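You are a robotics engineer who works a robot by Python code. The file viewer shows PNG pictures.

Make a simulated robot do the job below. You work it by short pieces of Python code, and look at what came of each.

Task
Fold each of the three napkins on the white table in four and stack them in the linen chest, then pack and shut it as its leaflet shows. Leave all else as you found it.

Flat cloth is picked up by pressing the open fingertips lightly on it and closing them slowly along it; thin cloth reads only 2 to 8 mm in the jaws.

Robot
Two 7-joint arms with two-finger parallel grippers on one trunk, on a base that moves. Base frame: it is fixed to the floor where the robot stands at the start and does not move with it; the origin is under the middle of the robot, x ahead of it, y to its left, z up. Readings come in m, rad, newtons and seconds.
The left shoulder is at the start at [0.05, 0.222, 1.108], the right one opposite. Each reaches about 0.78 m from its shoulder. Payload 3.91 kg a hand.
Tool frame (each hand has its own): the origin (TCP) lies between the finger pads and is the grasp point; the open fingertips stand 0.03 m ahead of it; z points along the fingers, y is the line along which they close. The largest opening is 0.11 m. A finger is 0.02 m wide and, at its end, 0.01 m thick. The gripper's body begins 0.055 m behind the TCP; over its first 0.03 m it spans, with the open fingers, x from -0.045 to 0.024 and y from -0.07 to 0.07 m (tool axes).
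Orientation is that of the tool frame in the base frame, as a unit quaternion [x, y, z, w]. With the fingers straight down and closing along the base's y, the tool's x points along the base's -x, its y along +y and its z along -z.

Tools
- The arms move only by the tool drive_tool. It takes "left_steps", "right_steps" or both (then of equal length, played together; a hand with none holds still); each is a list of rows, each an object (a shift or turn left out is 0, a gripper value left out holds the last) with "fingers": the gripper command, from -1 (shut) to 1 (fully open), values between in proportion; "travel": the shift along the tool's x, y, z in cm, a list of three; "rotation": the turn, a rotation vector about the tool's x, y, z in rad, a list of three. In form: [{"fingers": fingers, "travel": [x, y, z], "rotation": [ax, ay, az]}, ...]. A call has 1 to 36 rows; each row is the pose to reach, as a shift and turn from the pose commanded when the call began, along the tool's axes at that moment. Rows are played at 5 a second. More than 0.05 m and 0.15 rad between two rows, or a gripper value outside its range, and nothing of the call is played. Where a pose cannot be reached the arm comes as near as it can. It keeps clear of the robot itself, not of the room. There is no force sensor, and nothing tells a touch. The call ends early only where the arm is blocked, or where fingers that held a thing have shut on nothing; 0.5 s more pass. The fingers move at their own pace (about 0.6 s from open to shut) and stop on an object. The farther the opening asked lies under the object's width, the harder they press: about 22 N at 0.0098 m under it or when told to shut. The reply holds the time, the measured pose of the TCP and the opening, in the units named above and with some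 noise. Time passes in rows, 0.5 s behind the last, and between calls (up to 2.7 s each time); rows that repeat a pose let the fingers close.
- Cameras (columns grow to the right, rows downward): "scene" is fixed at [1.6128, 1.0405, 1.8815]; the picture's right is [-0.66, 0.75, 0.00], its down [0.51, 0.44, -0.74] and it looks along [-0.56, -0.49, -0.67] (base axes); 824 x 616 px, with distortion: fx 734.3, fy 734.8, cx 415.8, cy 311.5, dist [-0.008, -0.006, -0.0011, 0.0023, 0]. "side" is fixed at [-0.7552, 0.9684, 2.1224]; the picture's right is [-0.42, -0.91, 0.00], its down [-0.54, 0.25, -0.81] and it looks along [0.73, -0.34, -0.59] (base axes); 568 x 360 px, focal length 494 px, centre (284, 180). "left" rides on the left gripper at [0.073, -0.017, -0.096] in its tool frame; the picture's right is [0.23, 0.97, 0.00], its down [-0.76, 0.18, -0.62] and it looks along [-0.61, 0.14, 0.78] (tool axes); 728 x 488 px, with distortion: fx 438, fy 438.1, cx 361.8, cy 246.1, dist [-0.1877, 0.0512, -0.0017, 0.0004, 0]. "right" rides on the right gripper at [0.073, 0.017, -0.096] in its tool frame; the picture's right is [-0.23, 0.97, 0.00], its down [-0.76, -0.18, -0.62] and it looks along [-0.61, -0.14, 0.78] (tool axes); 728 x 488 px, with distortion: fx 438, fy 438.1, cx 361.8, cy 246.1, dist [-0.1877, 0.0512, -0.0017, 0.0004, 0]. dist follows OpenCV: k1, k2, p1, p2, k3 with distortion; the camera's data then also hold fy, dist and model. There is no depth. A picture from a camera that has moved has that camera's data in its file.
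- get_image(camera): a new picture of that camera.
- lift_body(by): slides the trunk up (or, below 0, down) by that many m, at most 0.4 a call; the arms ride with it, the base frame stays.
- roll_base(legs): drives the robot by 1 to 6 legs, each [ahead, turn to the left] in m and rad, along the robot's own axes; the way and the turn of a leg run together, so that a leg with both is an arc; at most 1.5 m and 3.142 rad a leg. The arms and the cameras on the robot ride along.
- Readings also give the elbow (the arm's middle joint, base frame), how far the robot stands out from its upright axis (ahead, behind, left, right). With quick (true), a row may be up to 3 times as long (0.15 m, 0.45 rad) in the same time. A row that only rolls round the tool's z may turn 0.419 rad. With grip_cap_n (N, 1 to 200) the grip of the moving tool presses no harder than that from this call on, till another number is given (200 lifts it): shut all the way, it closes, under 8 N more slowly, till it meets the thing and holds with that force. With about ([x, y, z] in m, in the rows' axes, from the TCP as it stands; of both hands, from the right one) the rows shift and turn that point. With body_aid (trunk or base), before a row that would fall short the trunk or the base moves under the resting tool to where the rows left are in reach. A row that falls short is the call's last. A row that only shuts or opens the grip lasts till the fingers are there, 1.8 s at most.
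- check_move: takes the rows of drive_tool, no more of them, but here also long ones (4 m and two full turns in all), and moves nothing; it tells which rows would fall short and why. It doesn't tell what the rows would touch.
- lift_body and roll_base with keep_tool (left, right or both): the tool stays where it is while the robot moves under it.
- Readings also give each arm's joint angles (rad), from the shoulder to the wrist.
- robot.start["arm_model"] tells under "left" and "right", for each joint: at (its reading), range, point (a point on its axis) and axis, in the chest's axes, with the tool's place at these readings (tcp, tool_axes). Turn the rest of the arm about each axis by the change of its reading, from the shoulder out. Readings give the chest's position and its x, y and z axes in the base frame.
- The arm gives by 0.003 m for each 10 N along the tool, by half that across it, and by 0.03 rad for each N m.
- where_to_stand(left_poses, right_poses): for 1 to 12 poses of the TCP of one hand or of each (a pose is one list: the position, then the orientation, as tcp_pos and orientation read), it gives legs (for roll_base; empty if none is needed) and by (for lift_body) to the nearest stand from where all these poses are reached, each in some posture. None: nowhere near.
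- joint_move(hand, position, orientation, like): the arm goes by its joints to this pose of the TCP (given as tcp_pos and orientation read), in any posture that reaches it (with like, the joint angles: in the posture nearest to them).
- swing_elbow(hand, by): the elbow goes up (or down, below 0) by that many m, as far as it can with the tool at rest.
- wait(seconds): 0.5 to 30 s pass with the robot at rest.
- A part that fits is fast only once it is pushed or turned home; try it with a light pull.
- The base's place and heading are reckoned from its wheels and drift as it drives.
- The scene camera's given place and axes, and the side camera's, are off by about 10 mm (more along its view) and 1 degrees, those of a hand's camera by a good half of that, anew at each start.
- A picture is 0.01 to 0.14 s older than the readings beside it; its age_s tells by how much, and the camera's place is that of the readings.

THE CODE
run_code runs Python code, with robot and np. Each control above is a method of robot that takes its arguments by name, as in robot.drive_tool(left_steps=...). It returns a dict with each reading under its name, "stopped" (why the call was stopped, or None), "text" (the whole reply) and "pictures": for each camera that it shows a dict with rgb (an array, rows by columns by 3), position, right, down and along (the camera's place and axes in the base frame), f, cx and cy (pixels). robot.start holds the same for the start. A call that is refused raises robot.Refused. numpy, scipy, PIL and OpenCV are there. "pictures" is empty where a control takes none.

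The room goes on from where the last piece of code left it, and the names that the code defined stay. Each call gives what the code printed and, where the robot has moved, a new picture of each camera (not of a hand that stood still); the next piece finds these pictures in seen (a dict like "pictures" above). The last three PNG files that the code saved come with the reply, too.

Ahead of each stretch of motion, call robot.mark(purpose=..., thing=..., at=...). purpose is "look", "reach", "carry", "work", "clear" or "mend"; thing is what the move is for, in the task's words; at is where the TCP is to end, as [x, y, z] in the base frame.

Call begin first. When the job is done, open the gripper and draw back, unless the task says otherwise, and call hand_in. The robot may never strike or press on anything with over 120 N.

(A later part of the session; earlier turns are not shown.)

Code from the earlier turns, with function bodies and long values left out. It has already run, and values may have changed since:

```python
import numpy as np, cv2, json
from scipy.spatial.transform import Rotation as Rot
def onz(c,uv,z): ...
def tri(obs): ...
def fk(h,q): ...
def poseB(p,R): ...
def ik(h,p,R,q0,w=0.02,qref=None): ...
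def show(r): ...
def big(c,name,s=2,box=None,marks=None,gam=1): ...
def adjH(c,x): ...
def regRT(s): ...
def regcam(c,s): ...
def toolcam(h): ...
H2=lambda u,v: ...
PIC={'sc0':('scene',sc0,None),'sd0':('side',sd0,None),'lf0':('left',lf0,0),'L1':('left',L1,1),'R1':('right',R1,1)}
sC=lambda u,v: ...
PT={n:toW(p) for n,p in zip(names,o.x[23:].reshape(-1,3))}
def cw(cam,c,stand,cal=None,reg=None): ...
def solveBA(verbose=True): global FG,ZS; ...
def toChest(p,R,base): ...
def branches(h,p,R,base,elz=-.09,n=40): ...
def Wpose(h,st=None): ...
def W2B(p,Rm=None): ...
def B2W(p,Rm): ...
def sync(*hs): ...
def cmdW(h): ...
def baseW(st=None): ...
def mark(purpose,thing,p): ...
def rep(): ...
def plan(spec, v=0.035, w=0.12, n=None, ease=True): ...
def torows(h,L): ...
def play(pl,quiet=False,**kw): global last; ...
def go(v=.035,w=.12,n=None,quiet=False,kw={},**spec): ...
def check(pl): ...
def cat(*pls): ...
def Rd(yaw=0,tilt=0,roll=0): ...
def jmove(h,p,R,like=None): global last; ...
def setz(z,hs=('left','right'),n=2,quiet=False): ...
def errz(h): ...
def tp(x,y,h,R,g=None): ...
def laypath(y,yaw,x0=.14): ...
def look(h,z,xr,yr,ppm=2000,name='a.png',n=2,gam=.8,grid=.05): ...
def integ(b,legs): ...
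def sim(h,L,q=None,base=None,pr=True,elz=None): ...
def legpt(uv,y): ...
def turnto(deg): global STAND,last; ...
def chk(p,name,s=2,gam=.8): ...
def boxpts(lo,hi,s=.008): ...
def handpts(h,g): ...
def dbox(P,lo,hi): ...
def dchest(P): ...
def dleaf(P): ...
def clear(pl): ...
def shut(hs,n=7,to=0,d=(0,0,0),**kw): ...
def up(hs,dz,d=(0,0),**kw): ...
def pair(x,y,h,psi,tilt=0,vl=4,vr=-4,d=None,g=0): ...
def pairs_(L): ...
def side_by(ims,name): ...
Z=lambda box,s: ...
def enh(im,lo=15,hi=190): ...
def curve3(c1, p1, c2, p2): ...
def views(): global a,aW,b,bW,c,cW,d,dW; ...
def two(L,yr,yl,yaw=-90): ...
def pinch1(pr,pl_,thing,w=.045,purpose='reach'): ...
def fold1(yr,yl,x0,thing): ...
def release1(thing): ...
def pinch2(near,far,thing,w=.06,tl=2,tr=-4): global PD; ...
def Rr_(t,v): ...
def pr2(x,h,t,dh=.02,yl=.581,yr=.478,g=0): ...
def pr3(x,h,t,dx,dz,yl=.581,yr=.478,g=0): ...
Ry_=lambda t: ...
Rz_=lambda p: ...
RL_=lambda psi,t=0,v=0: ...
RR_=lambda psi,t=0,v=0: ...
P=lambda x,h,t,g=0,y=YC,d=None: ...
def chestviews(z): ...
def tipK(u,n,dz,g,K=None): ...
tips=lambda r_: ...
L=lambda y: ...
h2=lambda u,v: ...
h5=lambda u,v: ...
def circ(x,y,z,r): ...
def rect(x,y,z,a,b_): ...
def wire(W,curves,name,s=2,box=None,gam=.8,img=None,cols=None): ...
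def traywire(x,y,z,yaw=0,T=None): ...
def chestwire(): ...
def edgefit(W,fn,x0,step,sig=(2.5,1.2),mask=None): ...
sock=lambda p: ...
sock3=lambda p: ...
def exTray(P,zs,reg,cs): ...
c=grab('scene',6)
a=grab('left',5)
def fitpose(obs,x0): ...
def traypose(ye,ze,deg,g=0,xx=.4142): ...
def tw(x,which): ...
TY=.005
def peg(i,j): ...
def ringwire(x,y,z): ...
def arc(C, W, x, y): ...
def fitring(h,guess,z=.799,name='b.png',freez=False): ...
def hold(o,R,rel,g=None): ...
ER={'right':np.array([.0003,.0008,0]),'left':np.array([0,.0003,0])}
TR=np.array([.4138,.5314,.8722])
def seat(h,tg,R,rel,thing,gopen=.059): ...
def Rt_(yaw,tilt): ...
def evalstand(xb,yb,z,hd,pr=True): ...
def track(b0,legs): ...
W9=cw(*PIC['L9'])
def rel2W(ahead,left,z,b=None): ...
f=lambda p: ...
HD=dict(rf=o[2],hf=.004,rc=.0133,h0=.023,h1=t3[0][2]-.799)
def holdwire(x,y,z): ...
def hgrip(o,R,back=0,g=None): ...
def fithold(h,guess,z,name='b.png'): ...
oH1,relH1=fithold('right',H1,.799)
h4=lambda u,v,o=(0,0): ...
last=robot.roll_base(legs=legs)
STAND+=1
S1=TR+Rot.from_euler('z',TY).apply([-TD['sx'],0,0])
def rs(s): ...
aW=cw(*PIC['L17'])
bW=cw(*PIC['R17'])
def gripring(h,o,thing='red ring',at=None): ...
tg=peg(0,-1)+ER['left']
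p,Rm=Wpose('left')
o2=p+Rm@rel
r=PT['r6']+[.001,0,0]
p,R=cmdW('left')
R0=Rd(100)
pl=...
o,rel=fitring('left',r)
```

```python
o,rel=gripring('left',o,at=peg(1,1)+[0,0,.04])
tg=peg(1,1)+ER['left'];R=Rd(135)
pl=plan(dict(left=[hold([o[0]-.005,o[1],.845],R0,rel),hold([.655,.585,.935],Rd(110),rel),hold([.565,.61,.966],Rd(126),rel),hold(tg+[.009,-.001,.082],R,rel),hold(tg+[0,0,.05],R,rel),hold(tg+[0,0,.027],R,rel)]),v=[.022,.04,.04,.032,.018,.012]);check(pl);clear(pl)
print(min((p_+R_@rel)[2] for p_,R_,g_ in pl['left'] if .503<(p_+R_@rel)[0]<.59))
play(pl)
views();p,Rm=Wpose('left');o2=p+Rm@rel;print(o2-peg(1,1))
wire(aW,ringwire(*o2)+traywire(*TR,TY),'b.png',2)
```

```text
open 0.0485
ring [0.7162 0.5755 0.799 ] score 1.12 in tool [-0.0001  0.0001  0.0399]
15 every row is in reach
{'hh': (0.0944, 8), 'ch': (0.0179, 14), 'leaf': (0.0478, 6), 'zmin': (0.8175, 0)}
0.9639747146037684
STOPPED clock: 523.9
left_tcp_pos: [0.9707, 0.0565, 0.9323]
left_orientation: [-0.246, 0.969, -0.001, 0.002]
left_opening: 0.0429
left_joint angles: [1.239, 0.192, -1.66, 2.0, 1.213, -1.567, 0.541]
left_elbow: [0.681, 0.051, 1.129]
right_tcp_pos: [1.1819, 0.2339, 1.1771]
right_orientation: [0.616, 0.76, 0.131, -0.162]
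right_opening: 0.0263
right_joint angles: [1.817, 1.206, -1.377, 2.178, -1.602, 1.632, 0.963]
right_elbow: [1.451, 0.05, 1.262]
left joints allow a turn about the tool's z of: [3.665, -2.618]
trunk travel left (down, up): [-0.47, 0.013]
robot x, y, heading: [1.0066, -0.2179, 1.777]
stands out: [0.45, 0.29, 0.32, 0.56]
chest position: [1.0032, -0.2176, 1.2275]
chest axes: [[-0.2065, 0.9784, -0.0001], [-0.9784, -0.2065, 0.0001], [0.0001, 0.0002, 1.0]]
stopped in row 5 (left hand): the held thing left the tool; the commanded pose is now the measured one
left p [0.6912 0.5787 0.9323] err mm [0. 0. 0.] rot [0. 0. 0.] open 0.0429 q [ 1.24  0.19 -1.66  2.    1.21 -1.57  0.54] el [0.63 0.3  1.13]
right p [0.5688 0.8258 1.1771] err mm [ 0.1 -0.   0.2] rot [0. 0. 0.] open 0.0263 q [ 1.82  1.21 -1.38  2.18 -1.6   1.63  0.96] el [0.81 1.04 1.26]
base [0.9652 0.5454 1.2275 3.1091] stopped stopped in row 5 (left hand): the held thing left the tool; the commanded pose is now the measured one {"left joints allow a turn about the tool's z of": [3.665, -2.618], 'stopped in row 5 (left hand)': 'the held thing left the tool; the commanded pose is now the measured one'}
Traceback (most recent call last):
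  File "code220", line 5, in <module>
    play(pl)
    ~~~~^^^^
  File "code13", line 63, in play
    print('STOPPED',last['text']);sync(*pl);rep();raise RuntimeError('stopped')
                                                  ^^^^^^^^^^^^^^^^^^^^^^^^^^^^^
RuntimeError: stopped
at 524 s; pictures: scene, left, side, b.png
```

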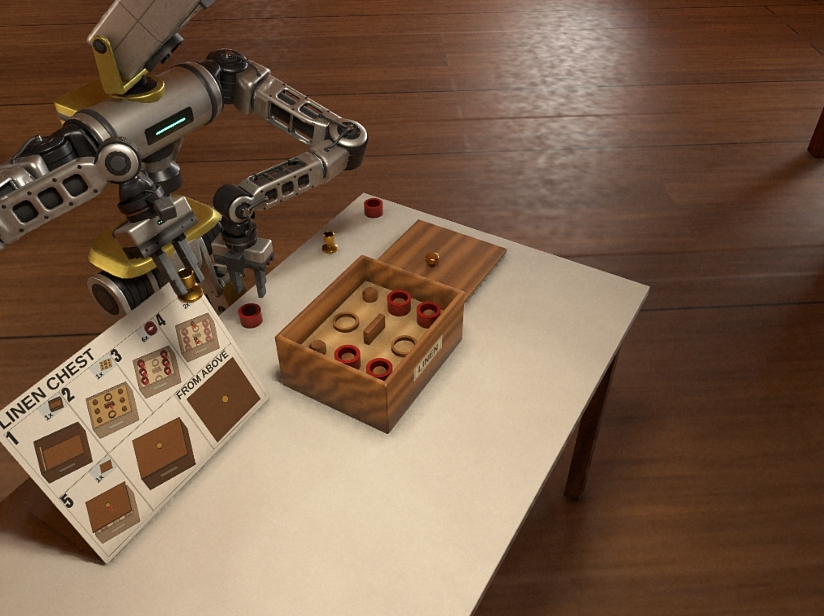

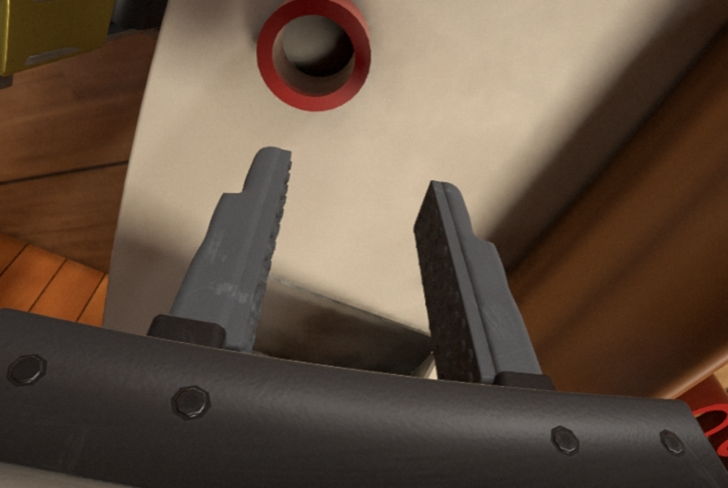

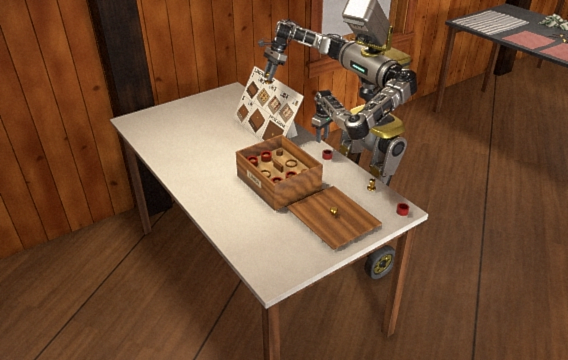

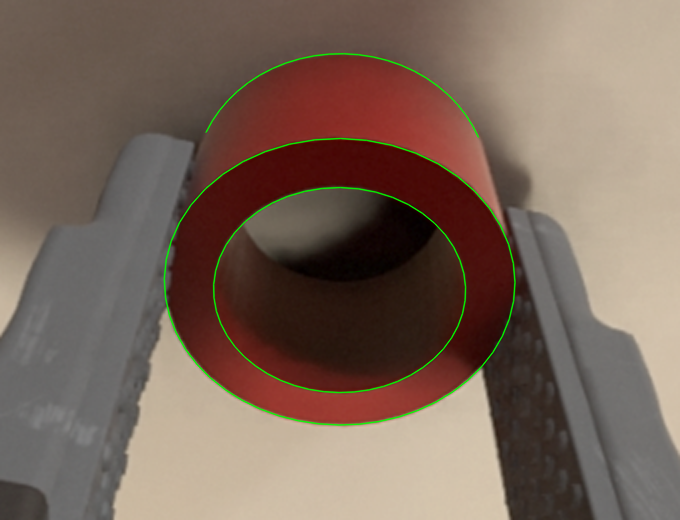

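```python
views();g0=onz(aW,[(314,52)],.829)[0];print(g0)
o,rel=fitring('left',g0,name='a.png')
r=o;R0=Rd(104)
pl=plan(dict(left=[tp(r[0]-.008,r[1]+.003,.065,R0,.07),tp(r[0],r[1],.04,R0,.072),tp(r[0],r[1],.006,R0,.072)]),v=[.02,.018,.015]);check(pl);clear(pl)
mark('mend','red ring',pl['left'][-1][0]);play(pl)
o,rel=fitring('left',r)
```

```text
[0.7196 0.5654 0.829 ]
ring [0.7191 0.5677 0.799 ] score 1.02 in tool [ 0.0182 -0.0238  0.1333]
7 every row is in reach
{'hh': (0.1507, 0), 'ch': (0.0882, 0), 'leaf': (0.0825, 0), 'zmin': (0.806, 6)}
left p [0.7193 0.5674 0.8359] err mm [ 0.1 -0.3 -0.1] rot [ 0.    -0.004 -0.002] open 0.0703 q [ 1.06  0.2  -1.85  1.92  0.97 -1.42  0.54] el [0.65 0.29 1.08]
right p [0.5689 0.8257 1.1773] err mm [ 0.2 -0.1  0.4] rot [0. 0. 0.] open 0.0263 q [ 1.82  1.21 -1.38  2.18 -1.6   1.63  0.96] el [0.81 1.04 1.26]
base [0.9653 0.5453 1.2276 3.1091] stopped None {"left joints allow a turn about the tool's z of": [4.014, -3.142]}
ring [0.7197 0.5669 0.799 ] score 1.21 in tool [ 0.0005 -0.0002  0.0369]
at 526 s; pictures: scene, left, side, a.png, b.png
```

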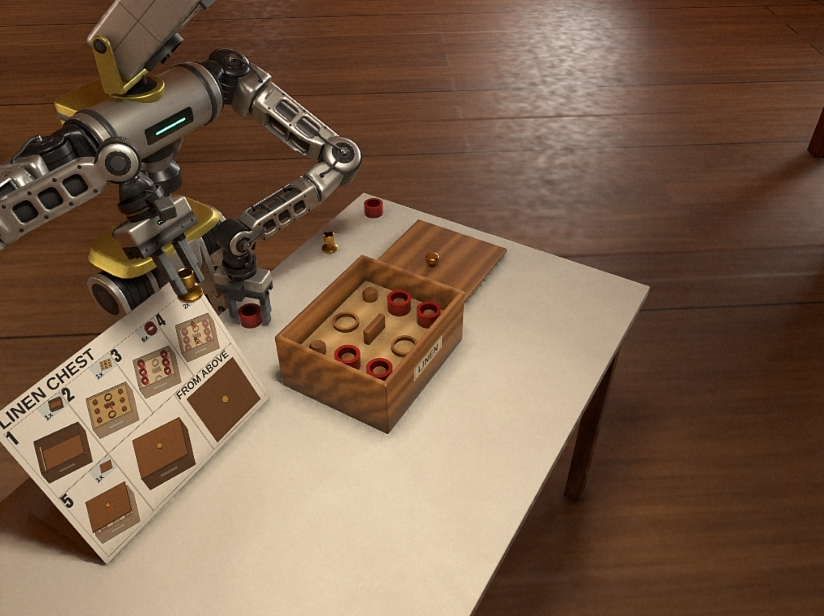

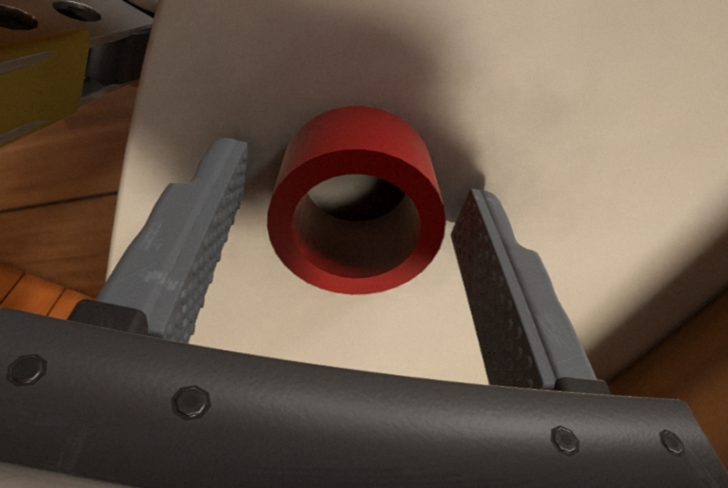

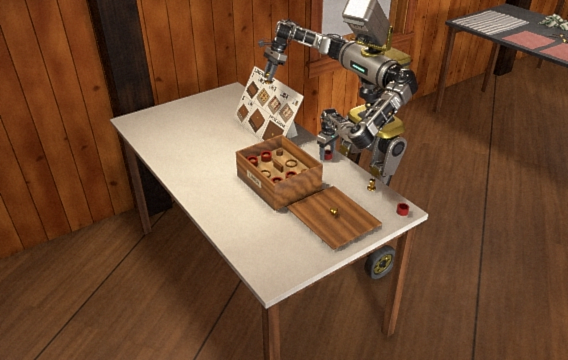

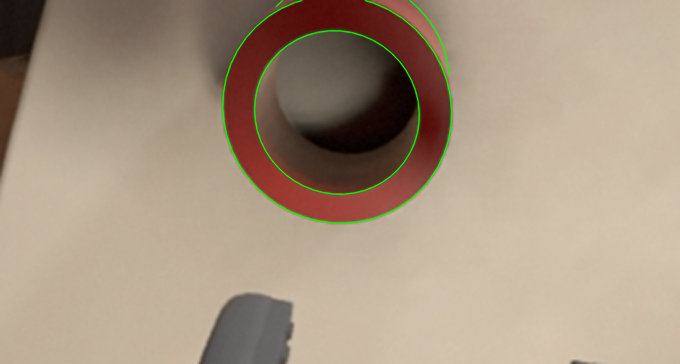

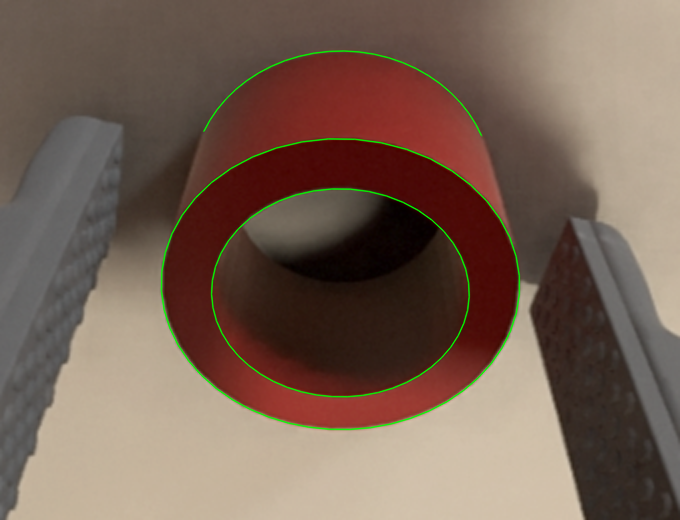

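```python
def gripring(h,o,thing='red ring',at=None,purpose='carry'):
    p,R=cmdW(h);pm,_=Wpose(h);d=np.r_[(o[:2]-(pm+R[:,2]*((pm[2]-.815)/-R[2,2]))[:2]),0]
    mark(purpose,thing,at)
    rows=[(p+d,R,.036)] if np.linalg.norm(d)<.0012 else [(p+d*.7,R,.068),(p+d,R,.06),(p+d,R,.036)]
    play({h:rows},quiet=True);print('open',last[h+'_opening'])
    return fitring(h,o)
o,rel=gripring('left',o,at=peg(1,1)+[0,0,.04])
tg=peg(1,1)+ER['left'];R=Rd(135)
pl=plan(dict(left=[hold([o[0]-.002,o[1],.835],R0,rel),hold([.66,.583,.935],Rd(112),rel),hold([.565,.61,.966],Rd(126),rel),hold(tg+[.009,-.001,.082],R,rel),hold(tg+[0,0,.05],R,rel),hold(tg+[0,0,.027],R,rel)]),v=[.014,.034,.038,.032,.018,.012]);check(pl);clear(pl)
play(pl)
views();p,Rm=Wpose('left');o2=p+Rm@rel;print(o2-peg(1,1))
wire(aW,ringwire(*o2)+traywire(*TR,TY),'b.png',2)
```

```text
open 0.0485
ring [0.7197 0.567  0.799 ] score 1.15 in tool [ 0.0006 -0.      0.0369]
16 every row is in reach
{'hh': (0.0946, 9), 'ch': (0.0181, 15), 'leaf': (0.0496, 7), 'zmin': (0.8104, 0)}
left p [0.4841 0.6264 0.936 ] err mm [-0.3  0.1 -0.1] rot [-0.003 -0.003 -0.005] open 0.0485 q [ 1.3  -0.08 -1.5   1.01  1.29 -1.51  0.33] el [0.63 0.38 1.15]
right p [0.5689 0.8257 1.1772] err mm [ 0.2 -0.1  0.3] rot [0. 0. 0.] open 0.0263 q [ 1.82  1.21 -1.38  2.18 -1.6   1.63  0.96] el [0.81 1.04 1.26]
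base [0.9653 0.5454 1.2278 3.1091] stopped None {"left joints allow a turn about the tool's z of": [3.316, -2.793]}
[-0.0002 -0.0004  0.0269]
at 530 s; pictures: scene, left, side, b.png
```

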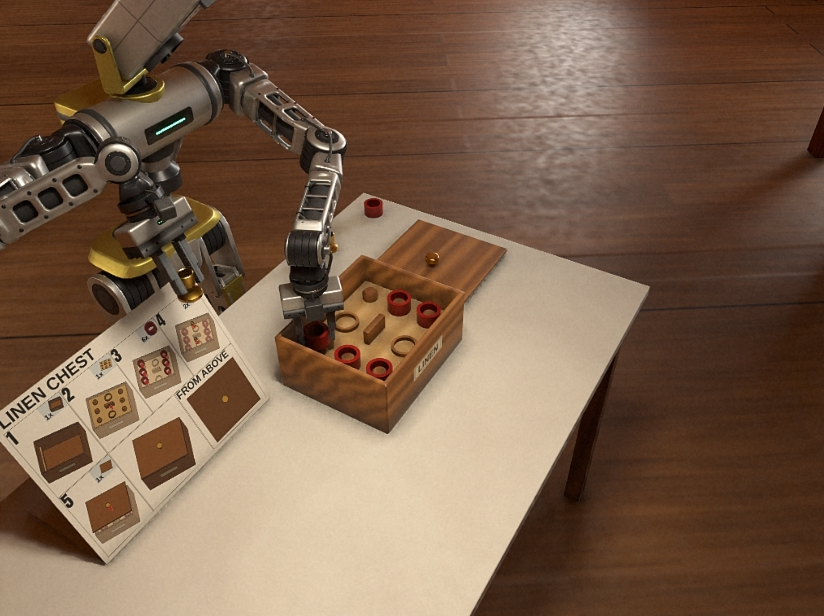

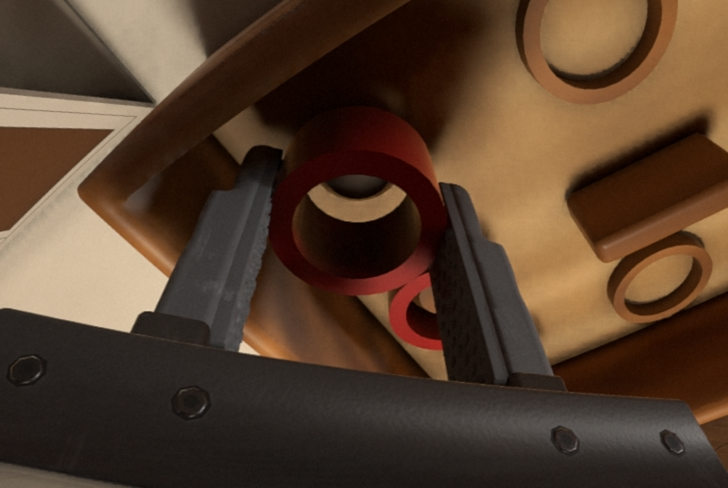

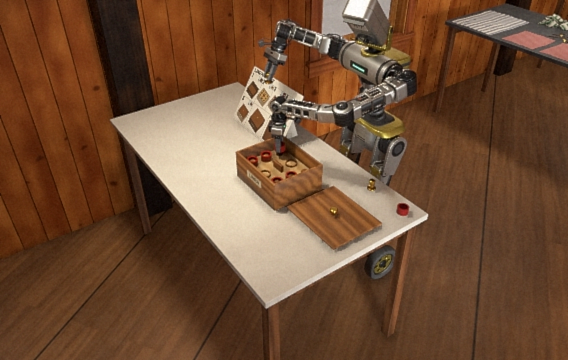

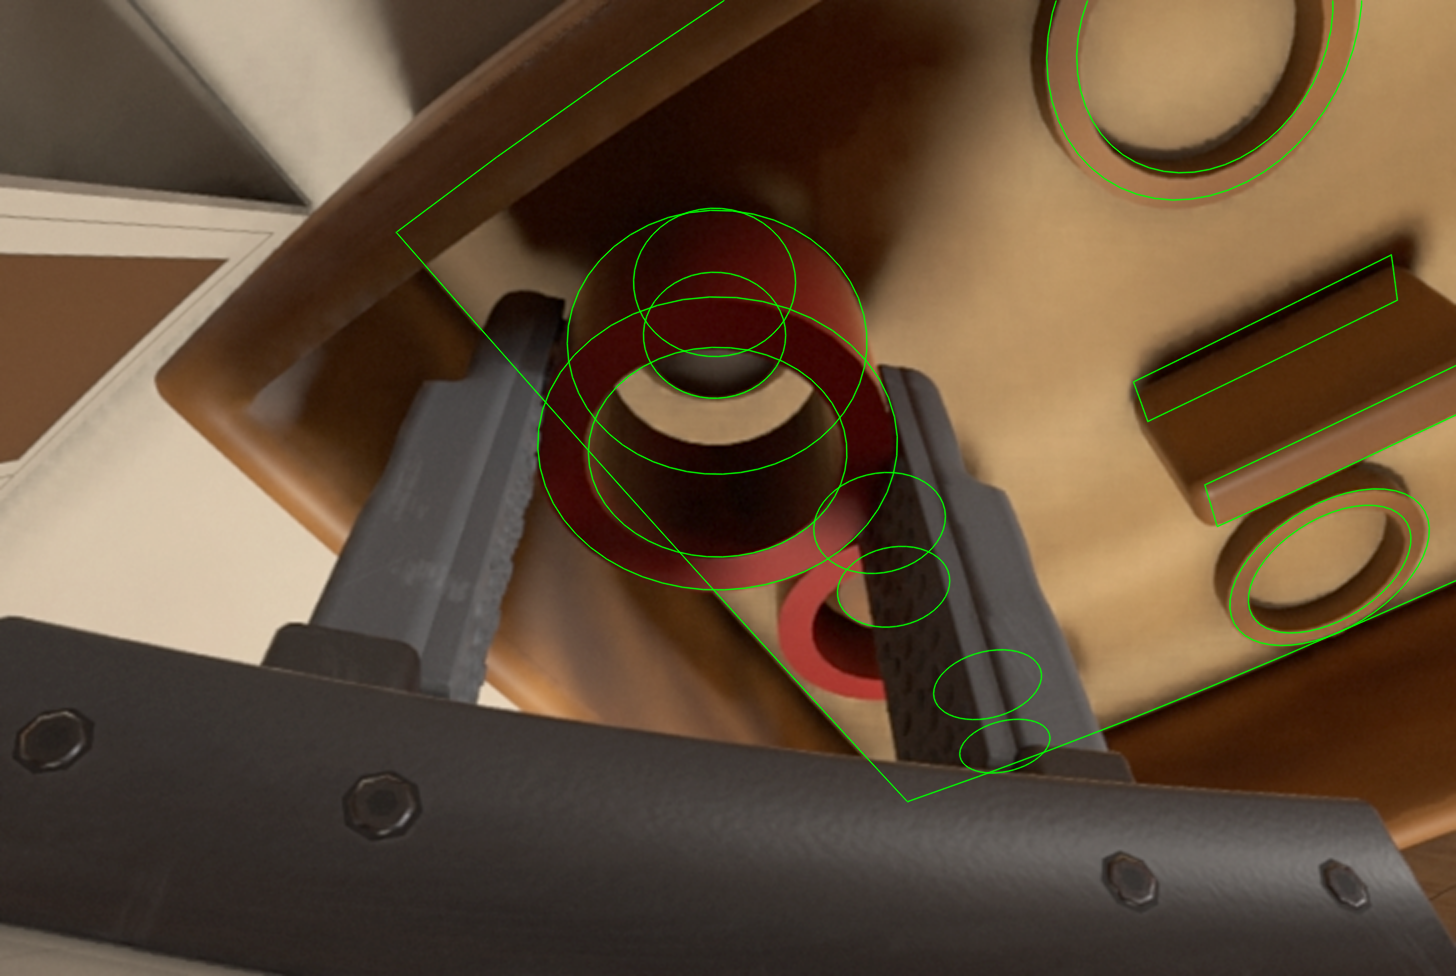

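```python
seat('left',tg,R,rel,'red ring',gopen=.058)
r=PT['r4']+[.001,0,0];p,R=cmdW('left');R0=Rd(135)
pl=plan(dict(left=[tp(p[0]+.001,p[1]-.004,.155,R0,.06),tp(.54,.47,.175,R0,.066),tp(.655,.20,.14,R0,.072),tp(r[0]-.004,r[1]+.006,.075,R0,.072),tp(r[0],r[1],.04,R0,.072),tp(r[0],r[1],.006,R0,.072)]),v=[.025,.042,.042,.038,.024,.015]);check(pl);clear(pl)
mark('reach','red ring',pl['left'][-1][0]);play(pl)
o,rel=fitring('left',r)
```

```text
seat err mm [-0.1  0.3  0.5] bottom [0.4848 0.626  0.873 ] open 0.0485
23 every row is in reach
{'hh': (0.109, 1), 'ch': (0.0143, 0), 'leaf': (0.0826, 0), 'zmin': (0.806, 22)}
left p [0.718  0.0749 0.8363] err mm [ 0.3 -0.5  0.3] rot [ 0.005 -0.003  0.004] open 0.0714 q [ 0.92  1.69 -1.74  1.9   1.34 -0.79 -0.45] el [0.91 0.03 1.23]
right p [0.5689 0.8258 1.1772] err mm [ 0.2 -0.   0.3] rot [0. 0. 0.] open 0.0263 q [ 1.82  1.2  -1.37  2.17 -1.6   1.64  0.96] el [0.81 1.04 1.26]
base [0.9653 0.5454 1.2259 3.1091] stopped None {"left joints allow a turn about the tool's z of": [2.443, -3.316]}
ring [0.718  0.0752 0.799 ] score 1.24 in tool [-0.0001 -0.0001  0.0373]
at 538 s; pictures: scene, left, side, c.png, b.png
```

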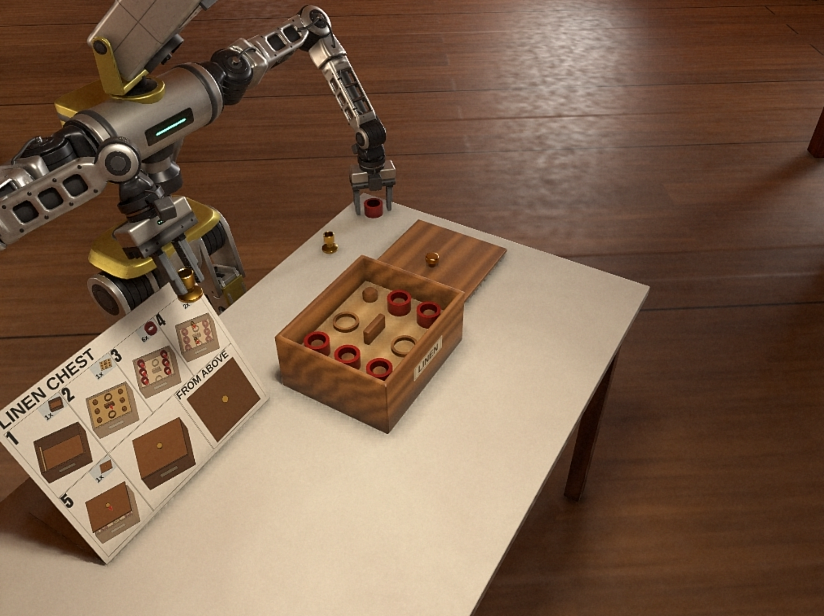

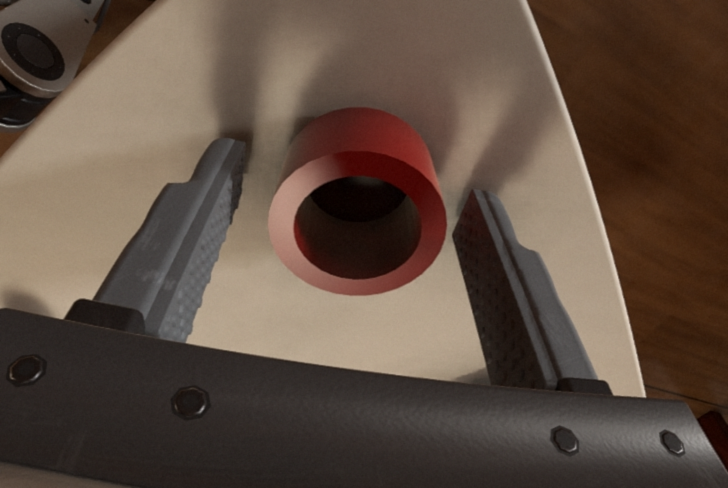

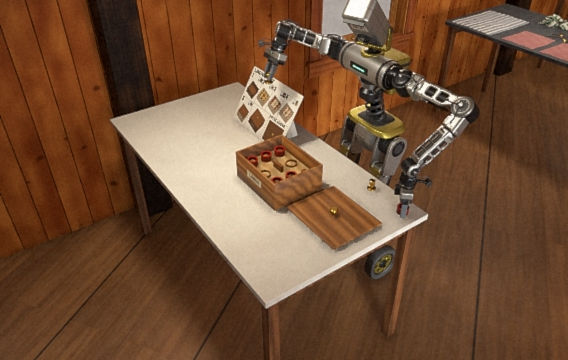

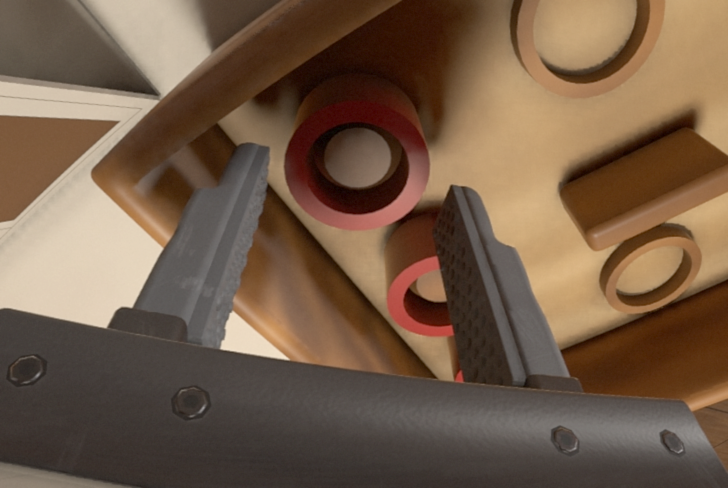

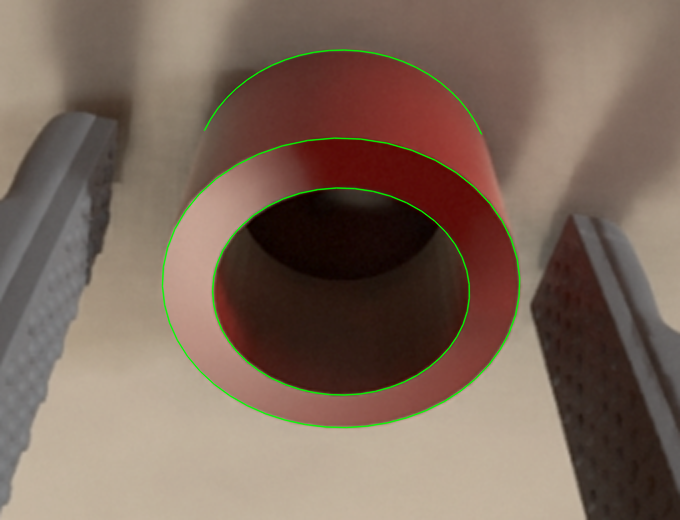

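```python
o,rel=gripring('left',o,at=peg(1,-1)+[0,0,.04])
tg=peg(1,-1)+ER['left'];R=Rd(135)
pl=plan(dict(left=[hold([o[0]-.003,o[1]+.003,.835],R,rel),hold([.635,.19,.935],R,rel),hold([.53,.36,.966],R,rel),hold(tg+[.004,-.007,.082],R,rel),hold(tg+[0,0,.05],R,rel),hold(tg+[0,0,.027],R,rel)]),v=[.014,.036,.04,.032,.018,.012]);check(pl);clear(pl)
print(min((p_+R_@rel)[2] for p_,R_,g_ in pl['left'] if .33<(p_+R_@rel)[1]<.418))
play(pl)
views();p,Rm=Wpose('left');o2=p+Rm@rel;print(o2-peg(1,-1))
wire(aW,ringwire(*o2)+traywire(*TR,TY),'b.png',2)
```

```text
open 0.0488
ring [0.7183 0.0755 0.799 ] score 1.24 in tool [ 0.     -0.0005  0.037 ]
20 every row is in reach
{'hh': (0.2839, 16), 'ch': (0.0137, 19), 'leaf': (0.2021, 17), 'zmin': (0.8118, 0)}
0.9641933108175162
left p [0.4857 0.4365 0.9358] err mm [ 0.3 -0.  -0.4] rot [0.002 0.001 0.003] open 0.0488 q [ 1.28  0.53 -1.49  1.54  1.32 -1.5   0.25] el [0.65 0.2  1.15]
right p [0.5689 0.8258 1.1772] err mm [ 0.2 -0.   0.3] rot [0. 0. 0.] open 0.0263 q [ 1.82  1.21 -1.38  2.18 -1.6   1.63  0.96] el [0.81 1.04 1.26]
base [0.9653 0.5453 1.2273 3.1091] stopped None {"left joints allow a turn about the tool's z of": [3.142, -2.793]}
[ 0.0003 -0.0004  0.0266]
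at 543 s; pictures: scene, left, side, b.png
```

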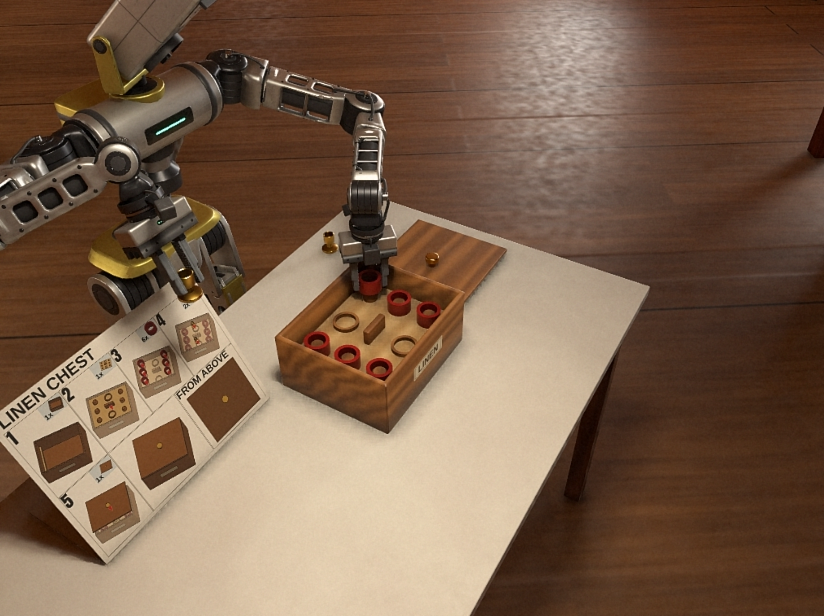

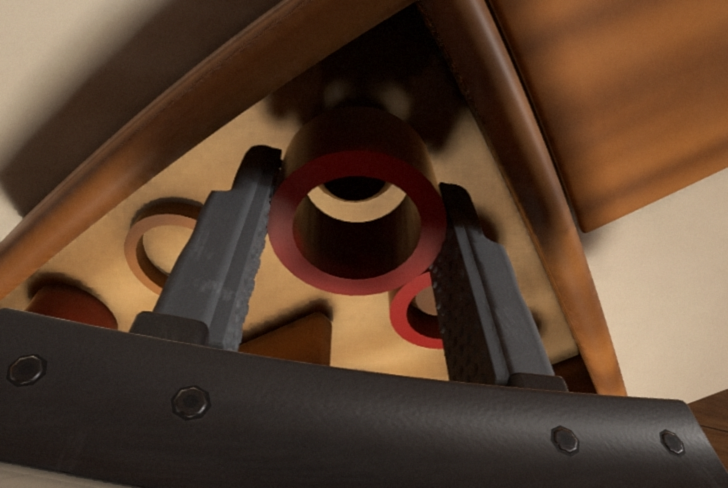

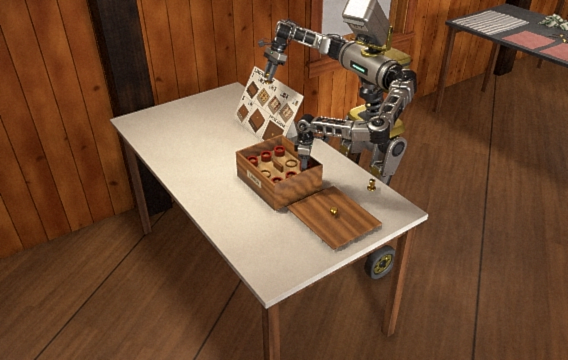

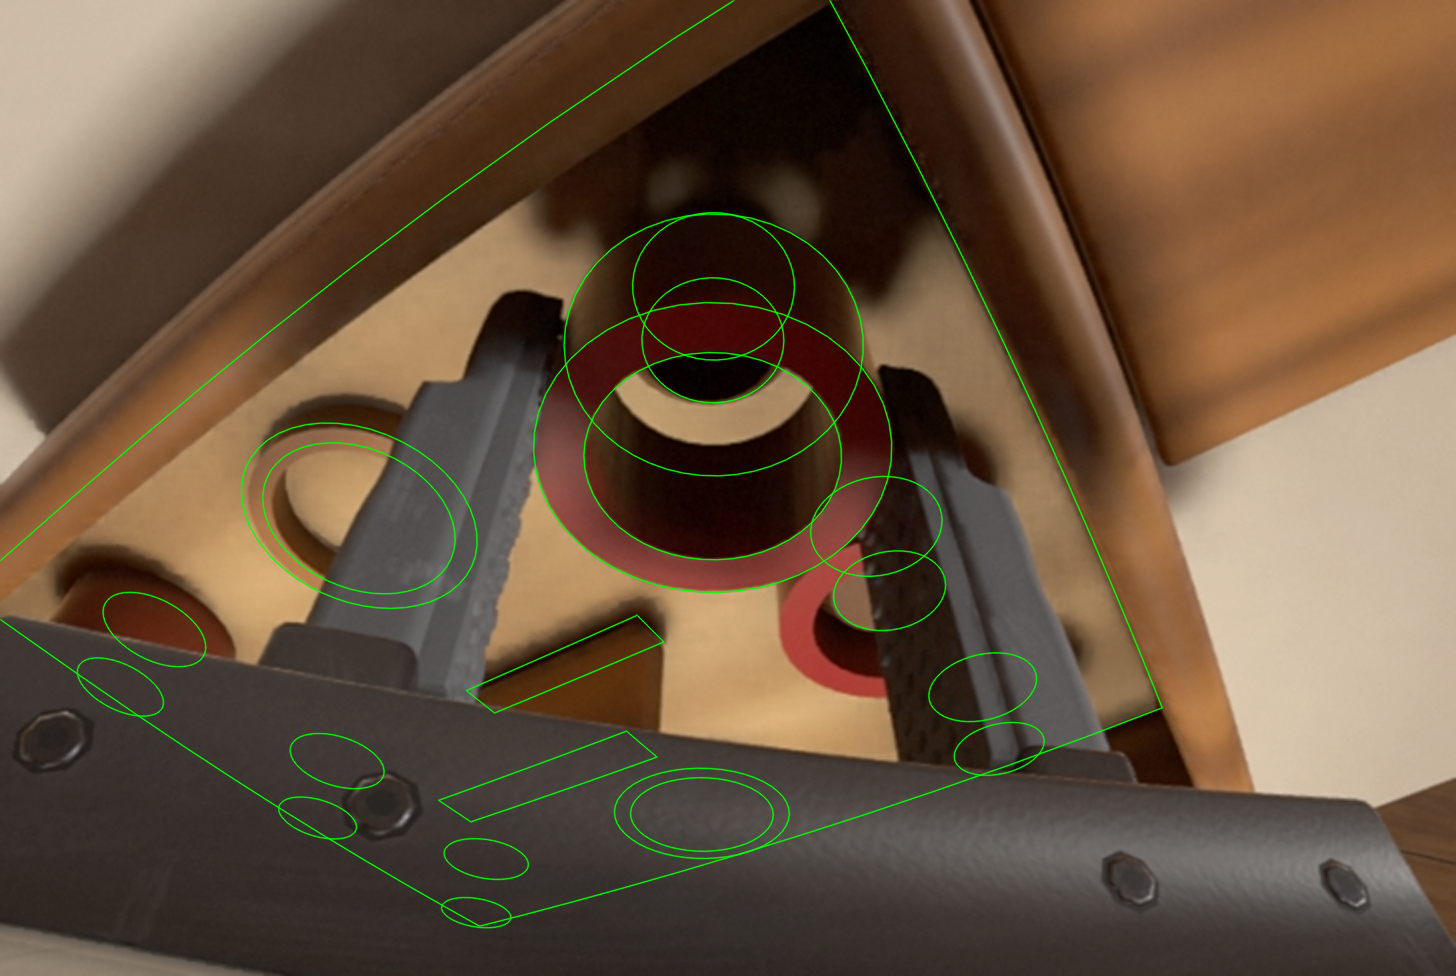

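```python
seat('left',tg,R,rel,'red ring',gopen=.058)
W17=cw(*PIC['R17']);views()
t_=tri([(W17,h2(58,738)),(W9,h2(1028,658))]);print(t_,onz(W17,[h2(97,712)],.803))
H2=np.r_[onz(W17,[h2(58,738)],.799+HD['h1'])[0][:2],.799];print(H2)
RS1=Rt_(15,24);p,R=cmdW('left');RLh=Rd(135)
def hgripL(o,back=0,g=None): return tp(o[0],o[1],.022+back,RLh,g)
pl=plan(dict(left=[tp(p[0]+.001,p[1],.155,RLh,.058),tp(.585,.37,.17,RLh,.058),tp(.69,.285,.115,RLh,.056),hgripL(H2+[-.004,.002,0],.055,.055),hgripL(H2,.04,.055)],
 right=[hold([.535,.80,1.125],Rt_(0,24),relH1),hold([.44,.66,1.07],Rt_(8,24),relH1),hold([.36,.55,.985],RS1,relH1),hold(S1+[0,0,.055],RS1,relH1),hold(S1+[0,0,.018],RS1,relH1)]),v=[.025,.04,.04,.025,.014]);check(pl);clear(pl)
def armclear(h,rows):
    q=np.array(last[h+'_joint angles']);b_=baseW();Rb=Rot.from_euler('z',b_[3]);out=[]
    for p_,R_,g_ in rows:
        pc,Rc=toChest(p_,R_,b_);q,e,er,el=ik(h,pc,Rc,q);_,_,pts=fk(h,q);Pw=Rb.apply(np.array(pts))+b_[:3]
        seg=np.vstack([np.linspace(Pw[1],Pw[3],15),np.linspace(Pw[3],Pw[5],15)]);top_=np.c_[np.full(len(seg),.689),np.clip(seg[:,1],.725,1.145),np.full(len(seg),1.065)]
        out.append((round(float(np.linalg.norm(seg-top_,axis=1).min()),3),Pw[3].round(2).tolist(),round(float(q[3]),2)))
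    return out
for o_ in armclear('right',pl['right'])[::2]+armclear('right',pl['right']+[hold(S1,RS1,relH1)])[-1:]: print(o_)
```

```text
seat err mm [-0.1  0.1  0.3] bottom [0.4856 0.437  0.8728] open 0.0488
(array([0.7236, 0.2594, 0.8416]), [0.0012, 0.0012]) [[0.7231 0.2602 0.803 ]]
[0.7228 0.261  0.799 ]
17 every row is in reach
{'hh': (0.1724, 5), 'ch': (0.0089, 0), 'leaf': (0.1406, 1), 'zmin': (0.862, 16)}
(0.228, [0.8, 1.04, 1.26], 2.15)
(0.215, [0.76, 1.01, 1.27], 2.04)
(0.201, [0.71, 0.97, 1.27], 1.89)
(0.188, [0.66, 0.91, 1.26], 1.68)
(0.172, [0.64, 0.85, 1.24], 1.39)
(0.153, [0.63, 0.79, 1.22], 1.1)
(0.134, [0.63, 0.76, 1.19], 0.89)
(0.119, [0.63, 0.75, 1.17], 0.82)
(0.111, [0.63, 0.74, 1.17], 0.79)
(0.102, [0.63, 0.74, 1.16], 0.74)
at 546 s; pictures: scene, left, side, c.png
```

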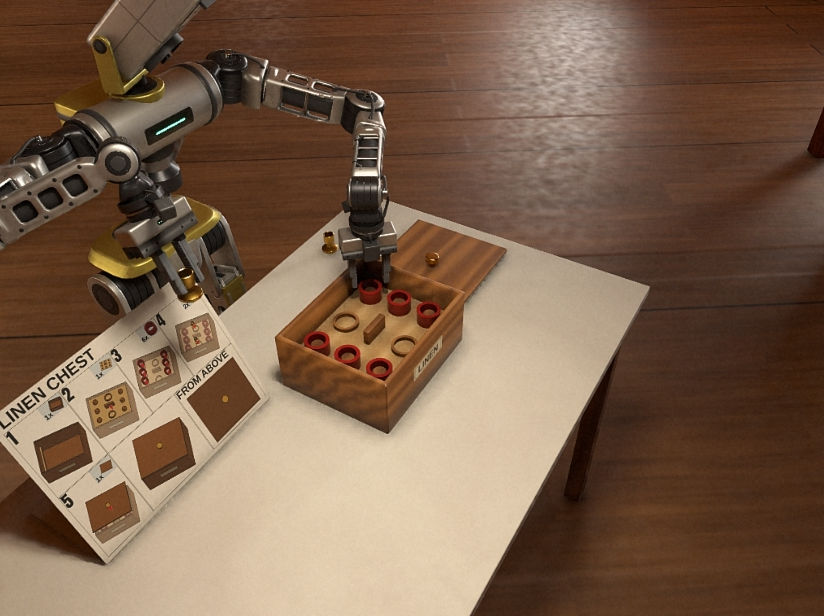

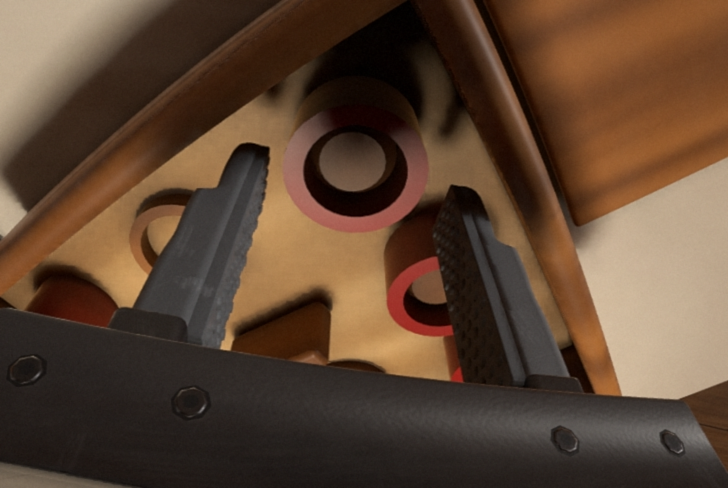

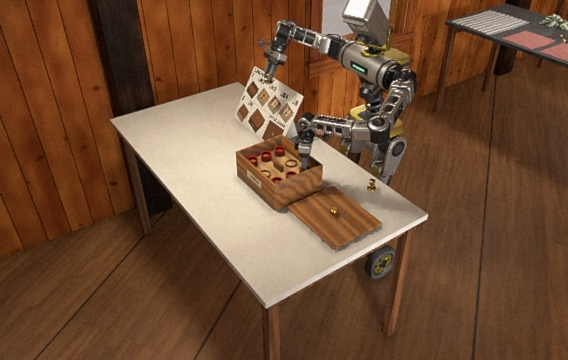

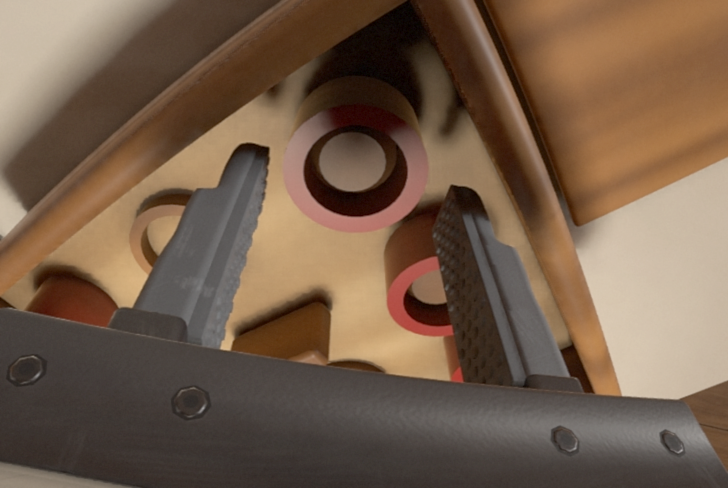

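```python
pl=plan(dict(left=[tp(p[0]+.001,p[1],.155,RLh,.058),tp(.585,.37,.17,RLh,.058),tp(.69,.285,.115,RLh,.056),hgripL(H2+[-.004,.002,0],.055,.055),hgripL(H2,.04,.055)],
 right=[hold([.535,.80,1.125],Rt_(0,24),relH1),hold([.44,.66,1.07],Rt_(8,24),relH1),hold([.36,.55,.985],RS1,relH1),hold(S1+[0,0,.06],RS1,relH1),hold(S1+[0,0,.03],RS1,relH1)]),v=[.025,.04,.04,.025,.014]);clear(pl)
mark('carry','candle holder',S1+[0,0,.05]);play(pl)
views();p,Rm=Wpose('right');o2=p+Rm@relH1;print(o2-S1)
wire(bW,holdwire(*o2)+traywire(*TR,TY),'b.png',2);big(c,'s.png',3,(0,100,330,400))
oH2,_=fithold('left',H2,.799,'a.png')
```

```text
{'hh': (0.1722, 5), 'ch': (0.0089, 0), 'leaf': (0.1406, 1), 'zmin': (0.862, 15)}
left p [0.7237 0.261  0.892 ] err mm [ 0.9 -0.  -0. ] rot [0.    0.    0.004] open 0.0562 q [ 0.93  1.46 -1.61  2.42  1.   -1.2   0.32] el [0.86 0.03 1.2 ]
right p [0.349  0.5312 0.9517] err mm [ 0.4 -0.6  0.3] rot [-0.    -0.006  0.001] open 0.0263 q [ 1.38 -0.04 -1.61  0.81 -1.93  1.08  0.65] el [0.63 0.75 1.17]
base [0.9653 0.5453 1.2271 3.1091] stopped None {"left joints allow a turn about the tool's z of": [3.316, -2.618], "right joints allow a turn about the tool's z of": [2.443, -3.665]}
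[ 0.0006 -0.0006  0.0303]
holder [0.7228 0.2655 0.799 ] score 1.22 in tool [-0.0039 -0.0025  0.093 ]
at 549 s; pictures: scene, right, left, side, b.png, s.png, a.png
```

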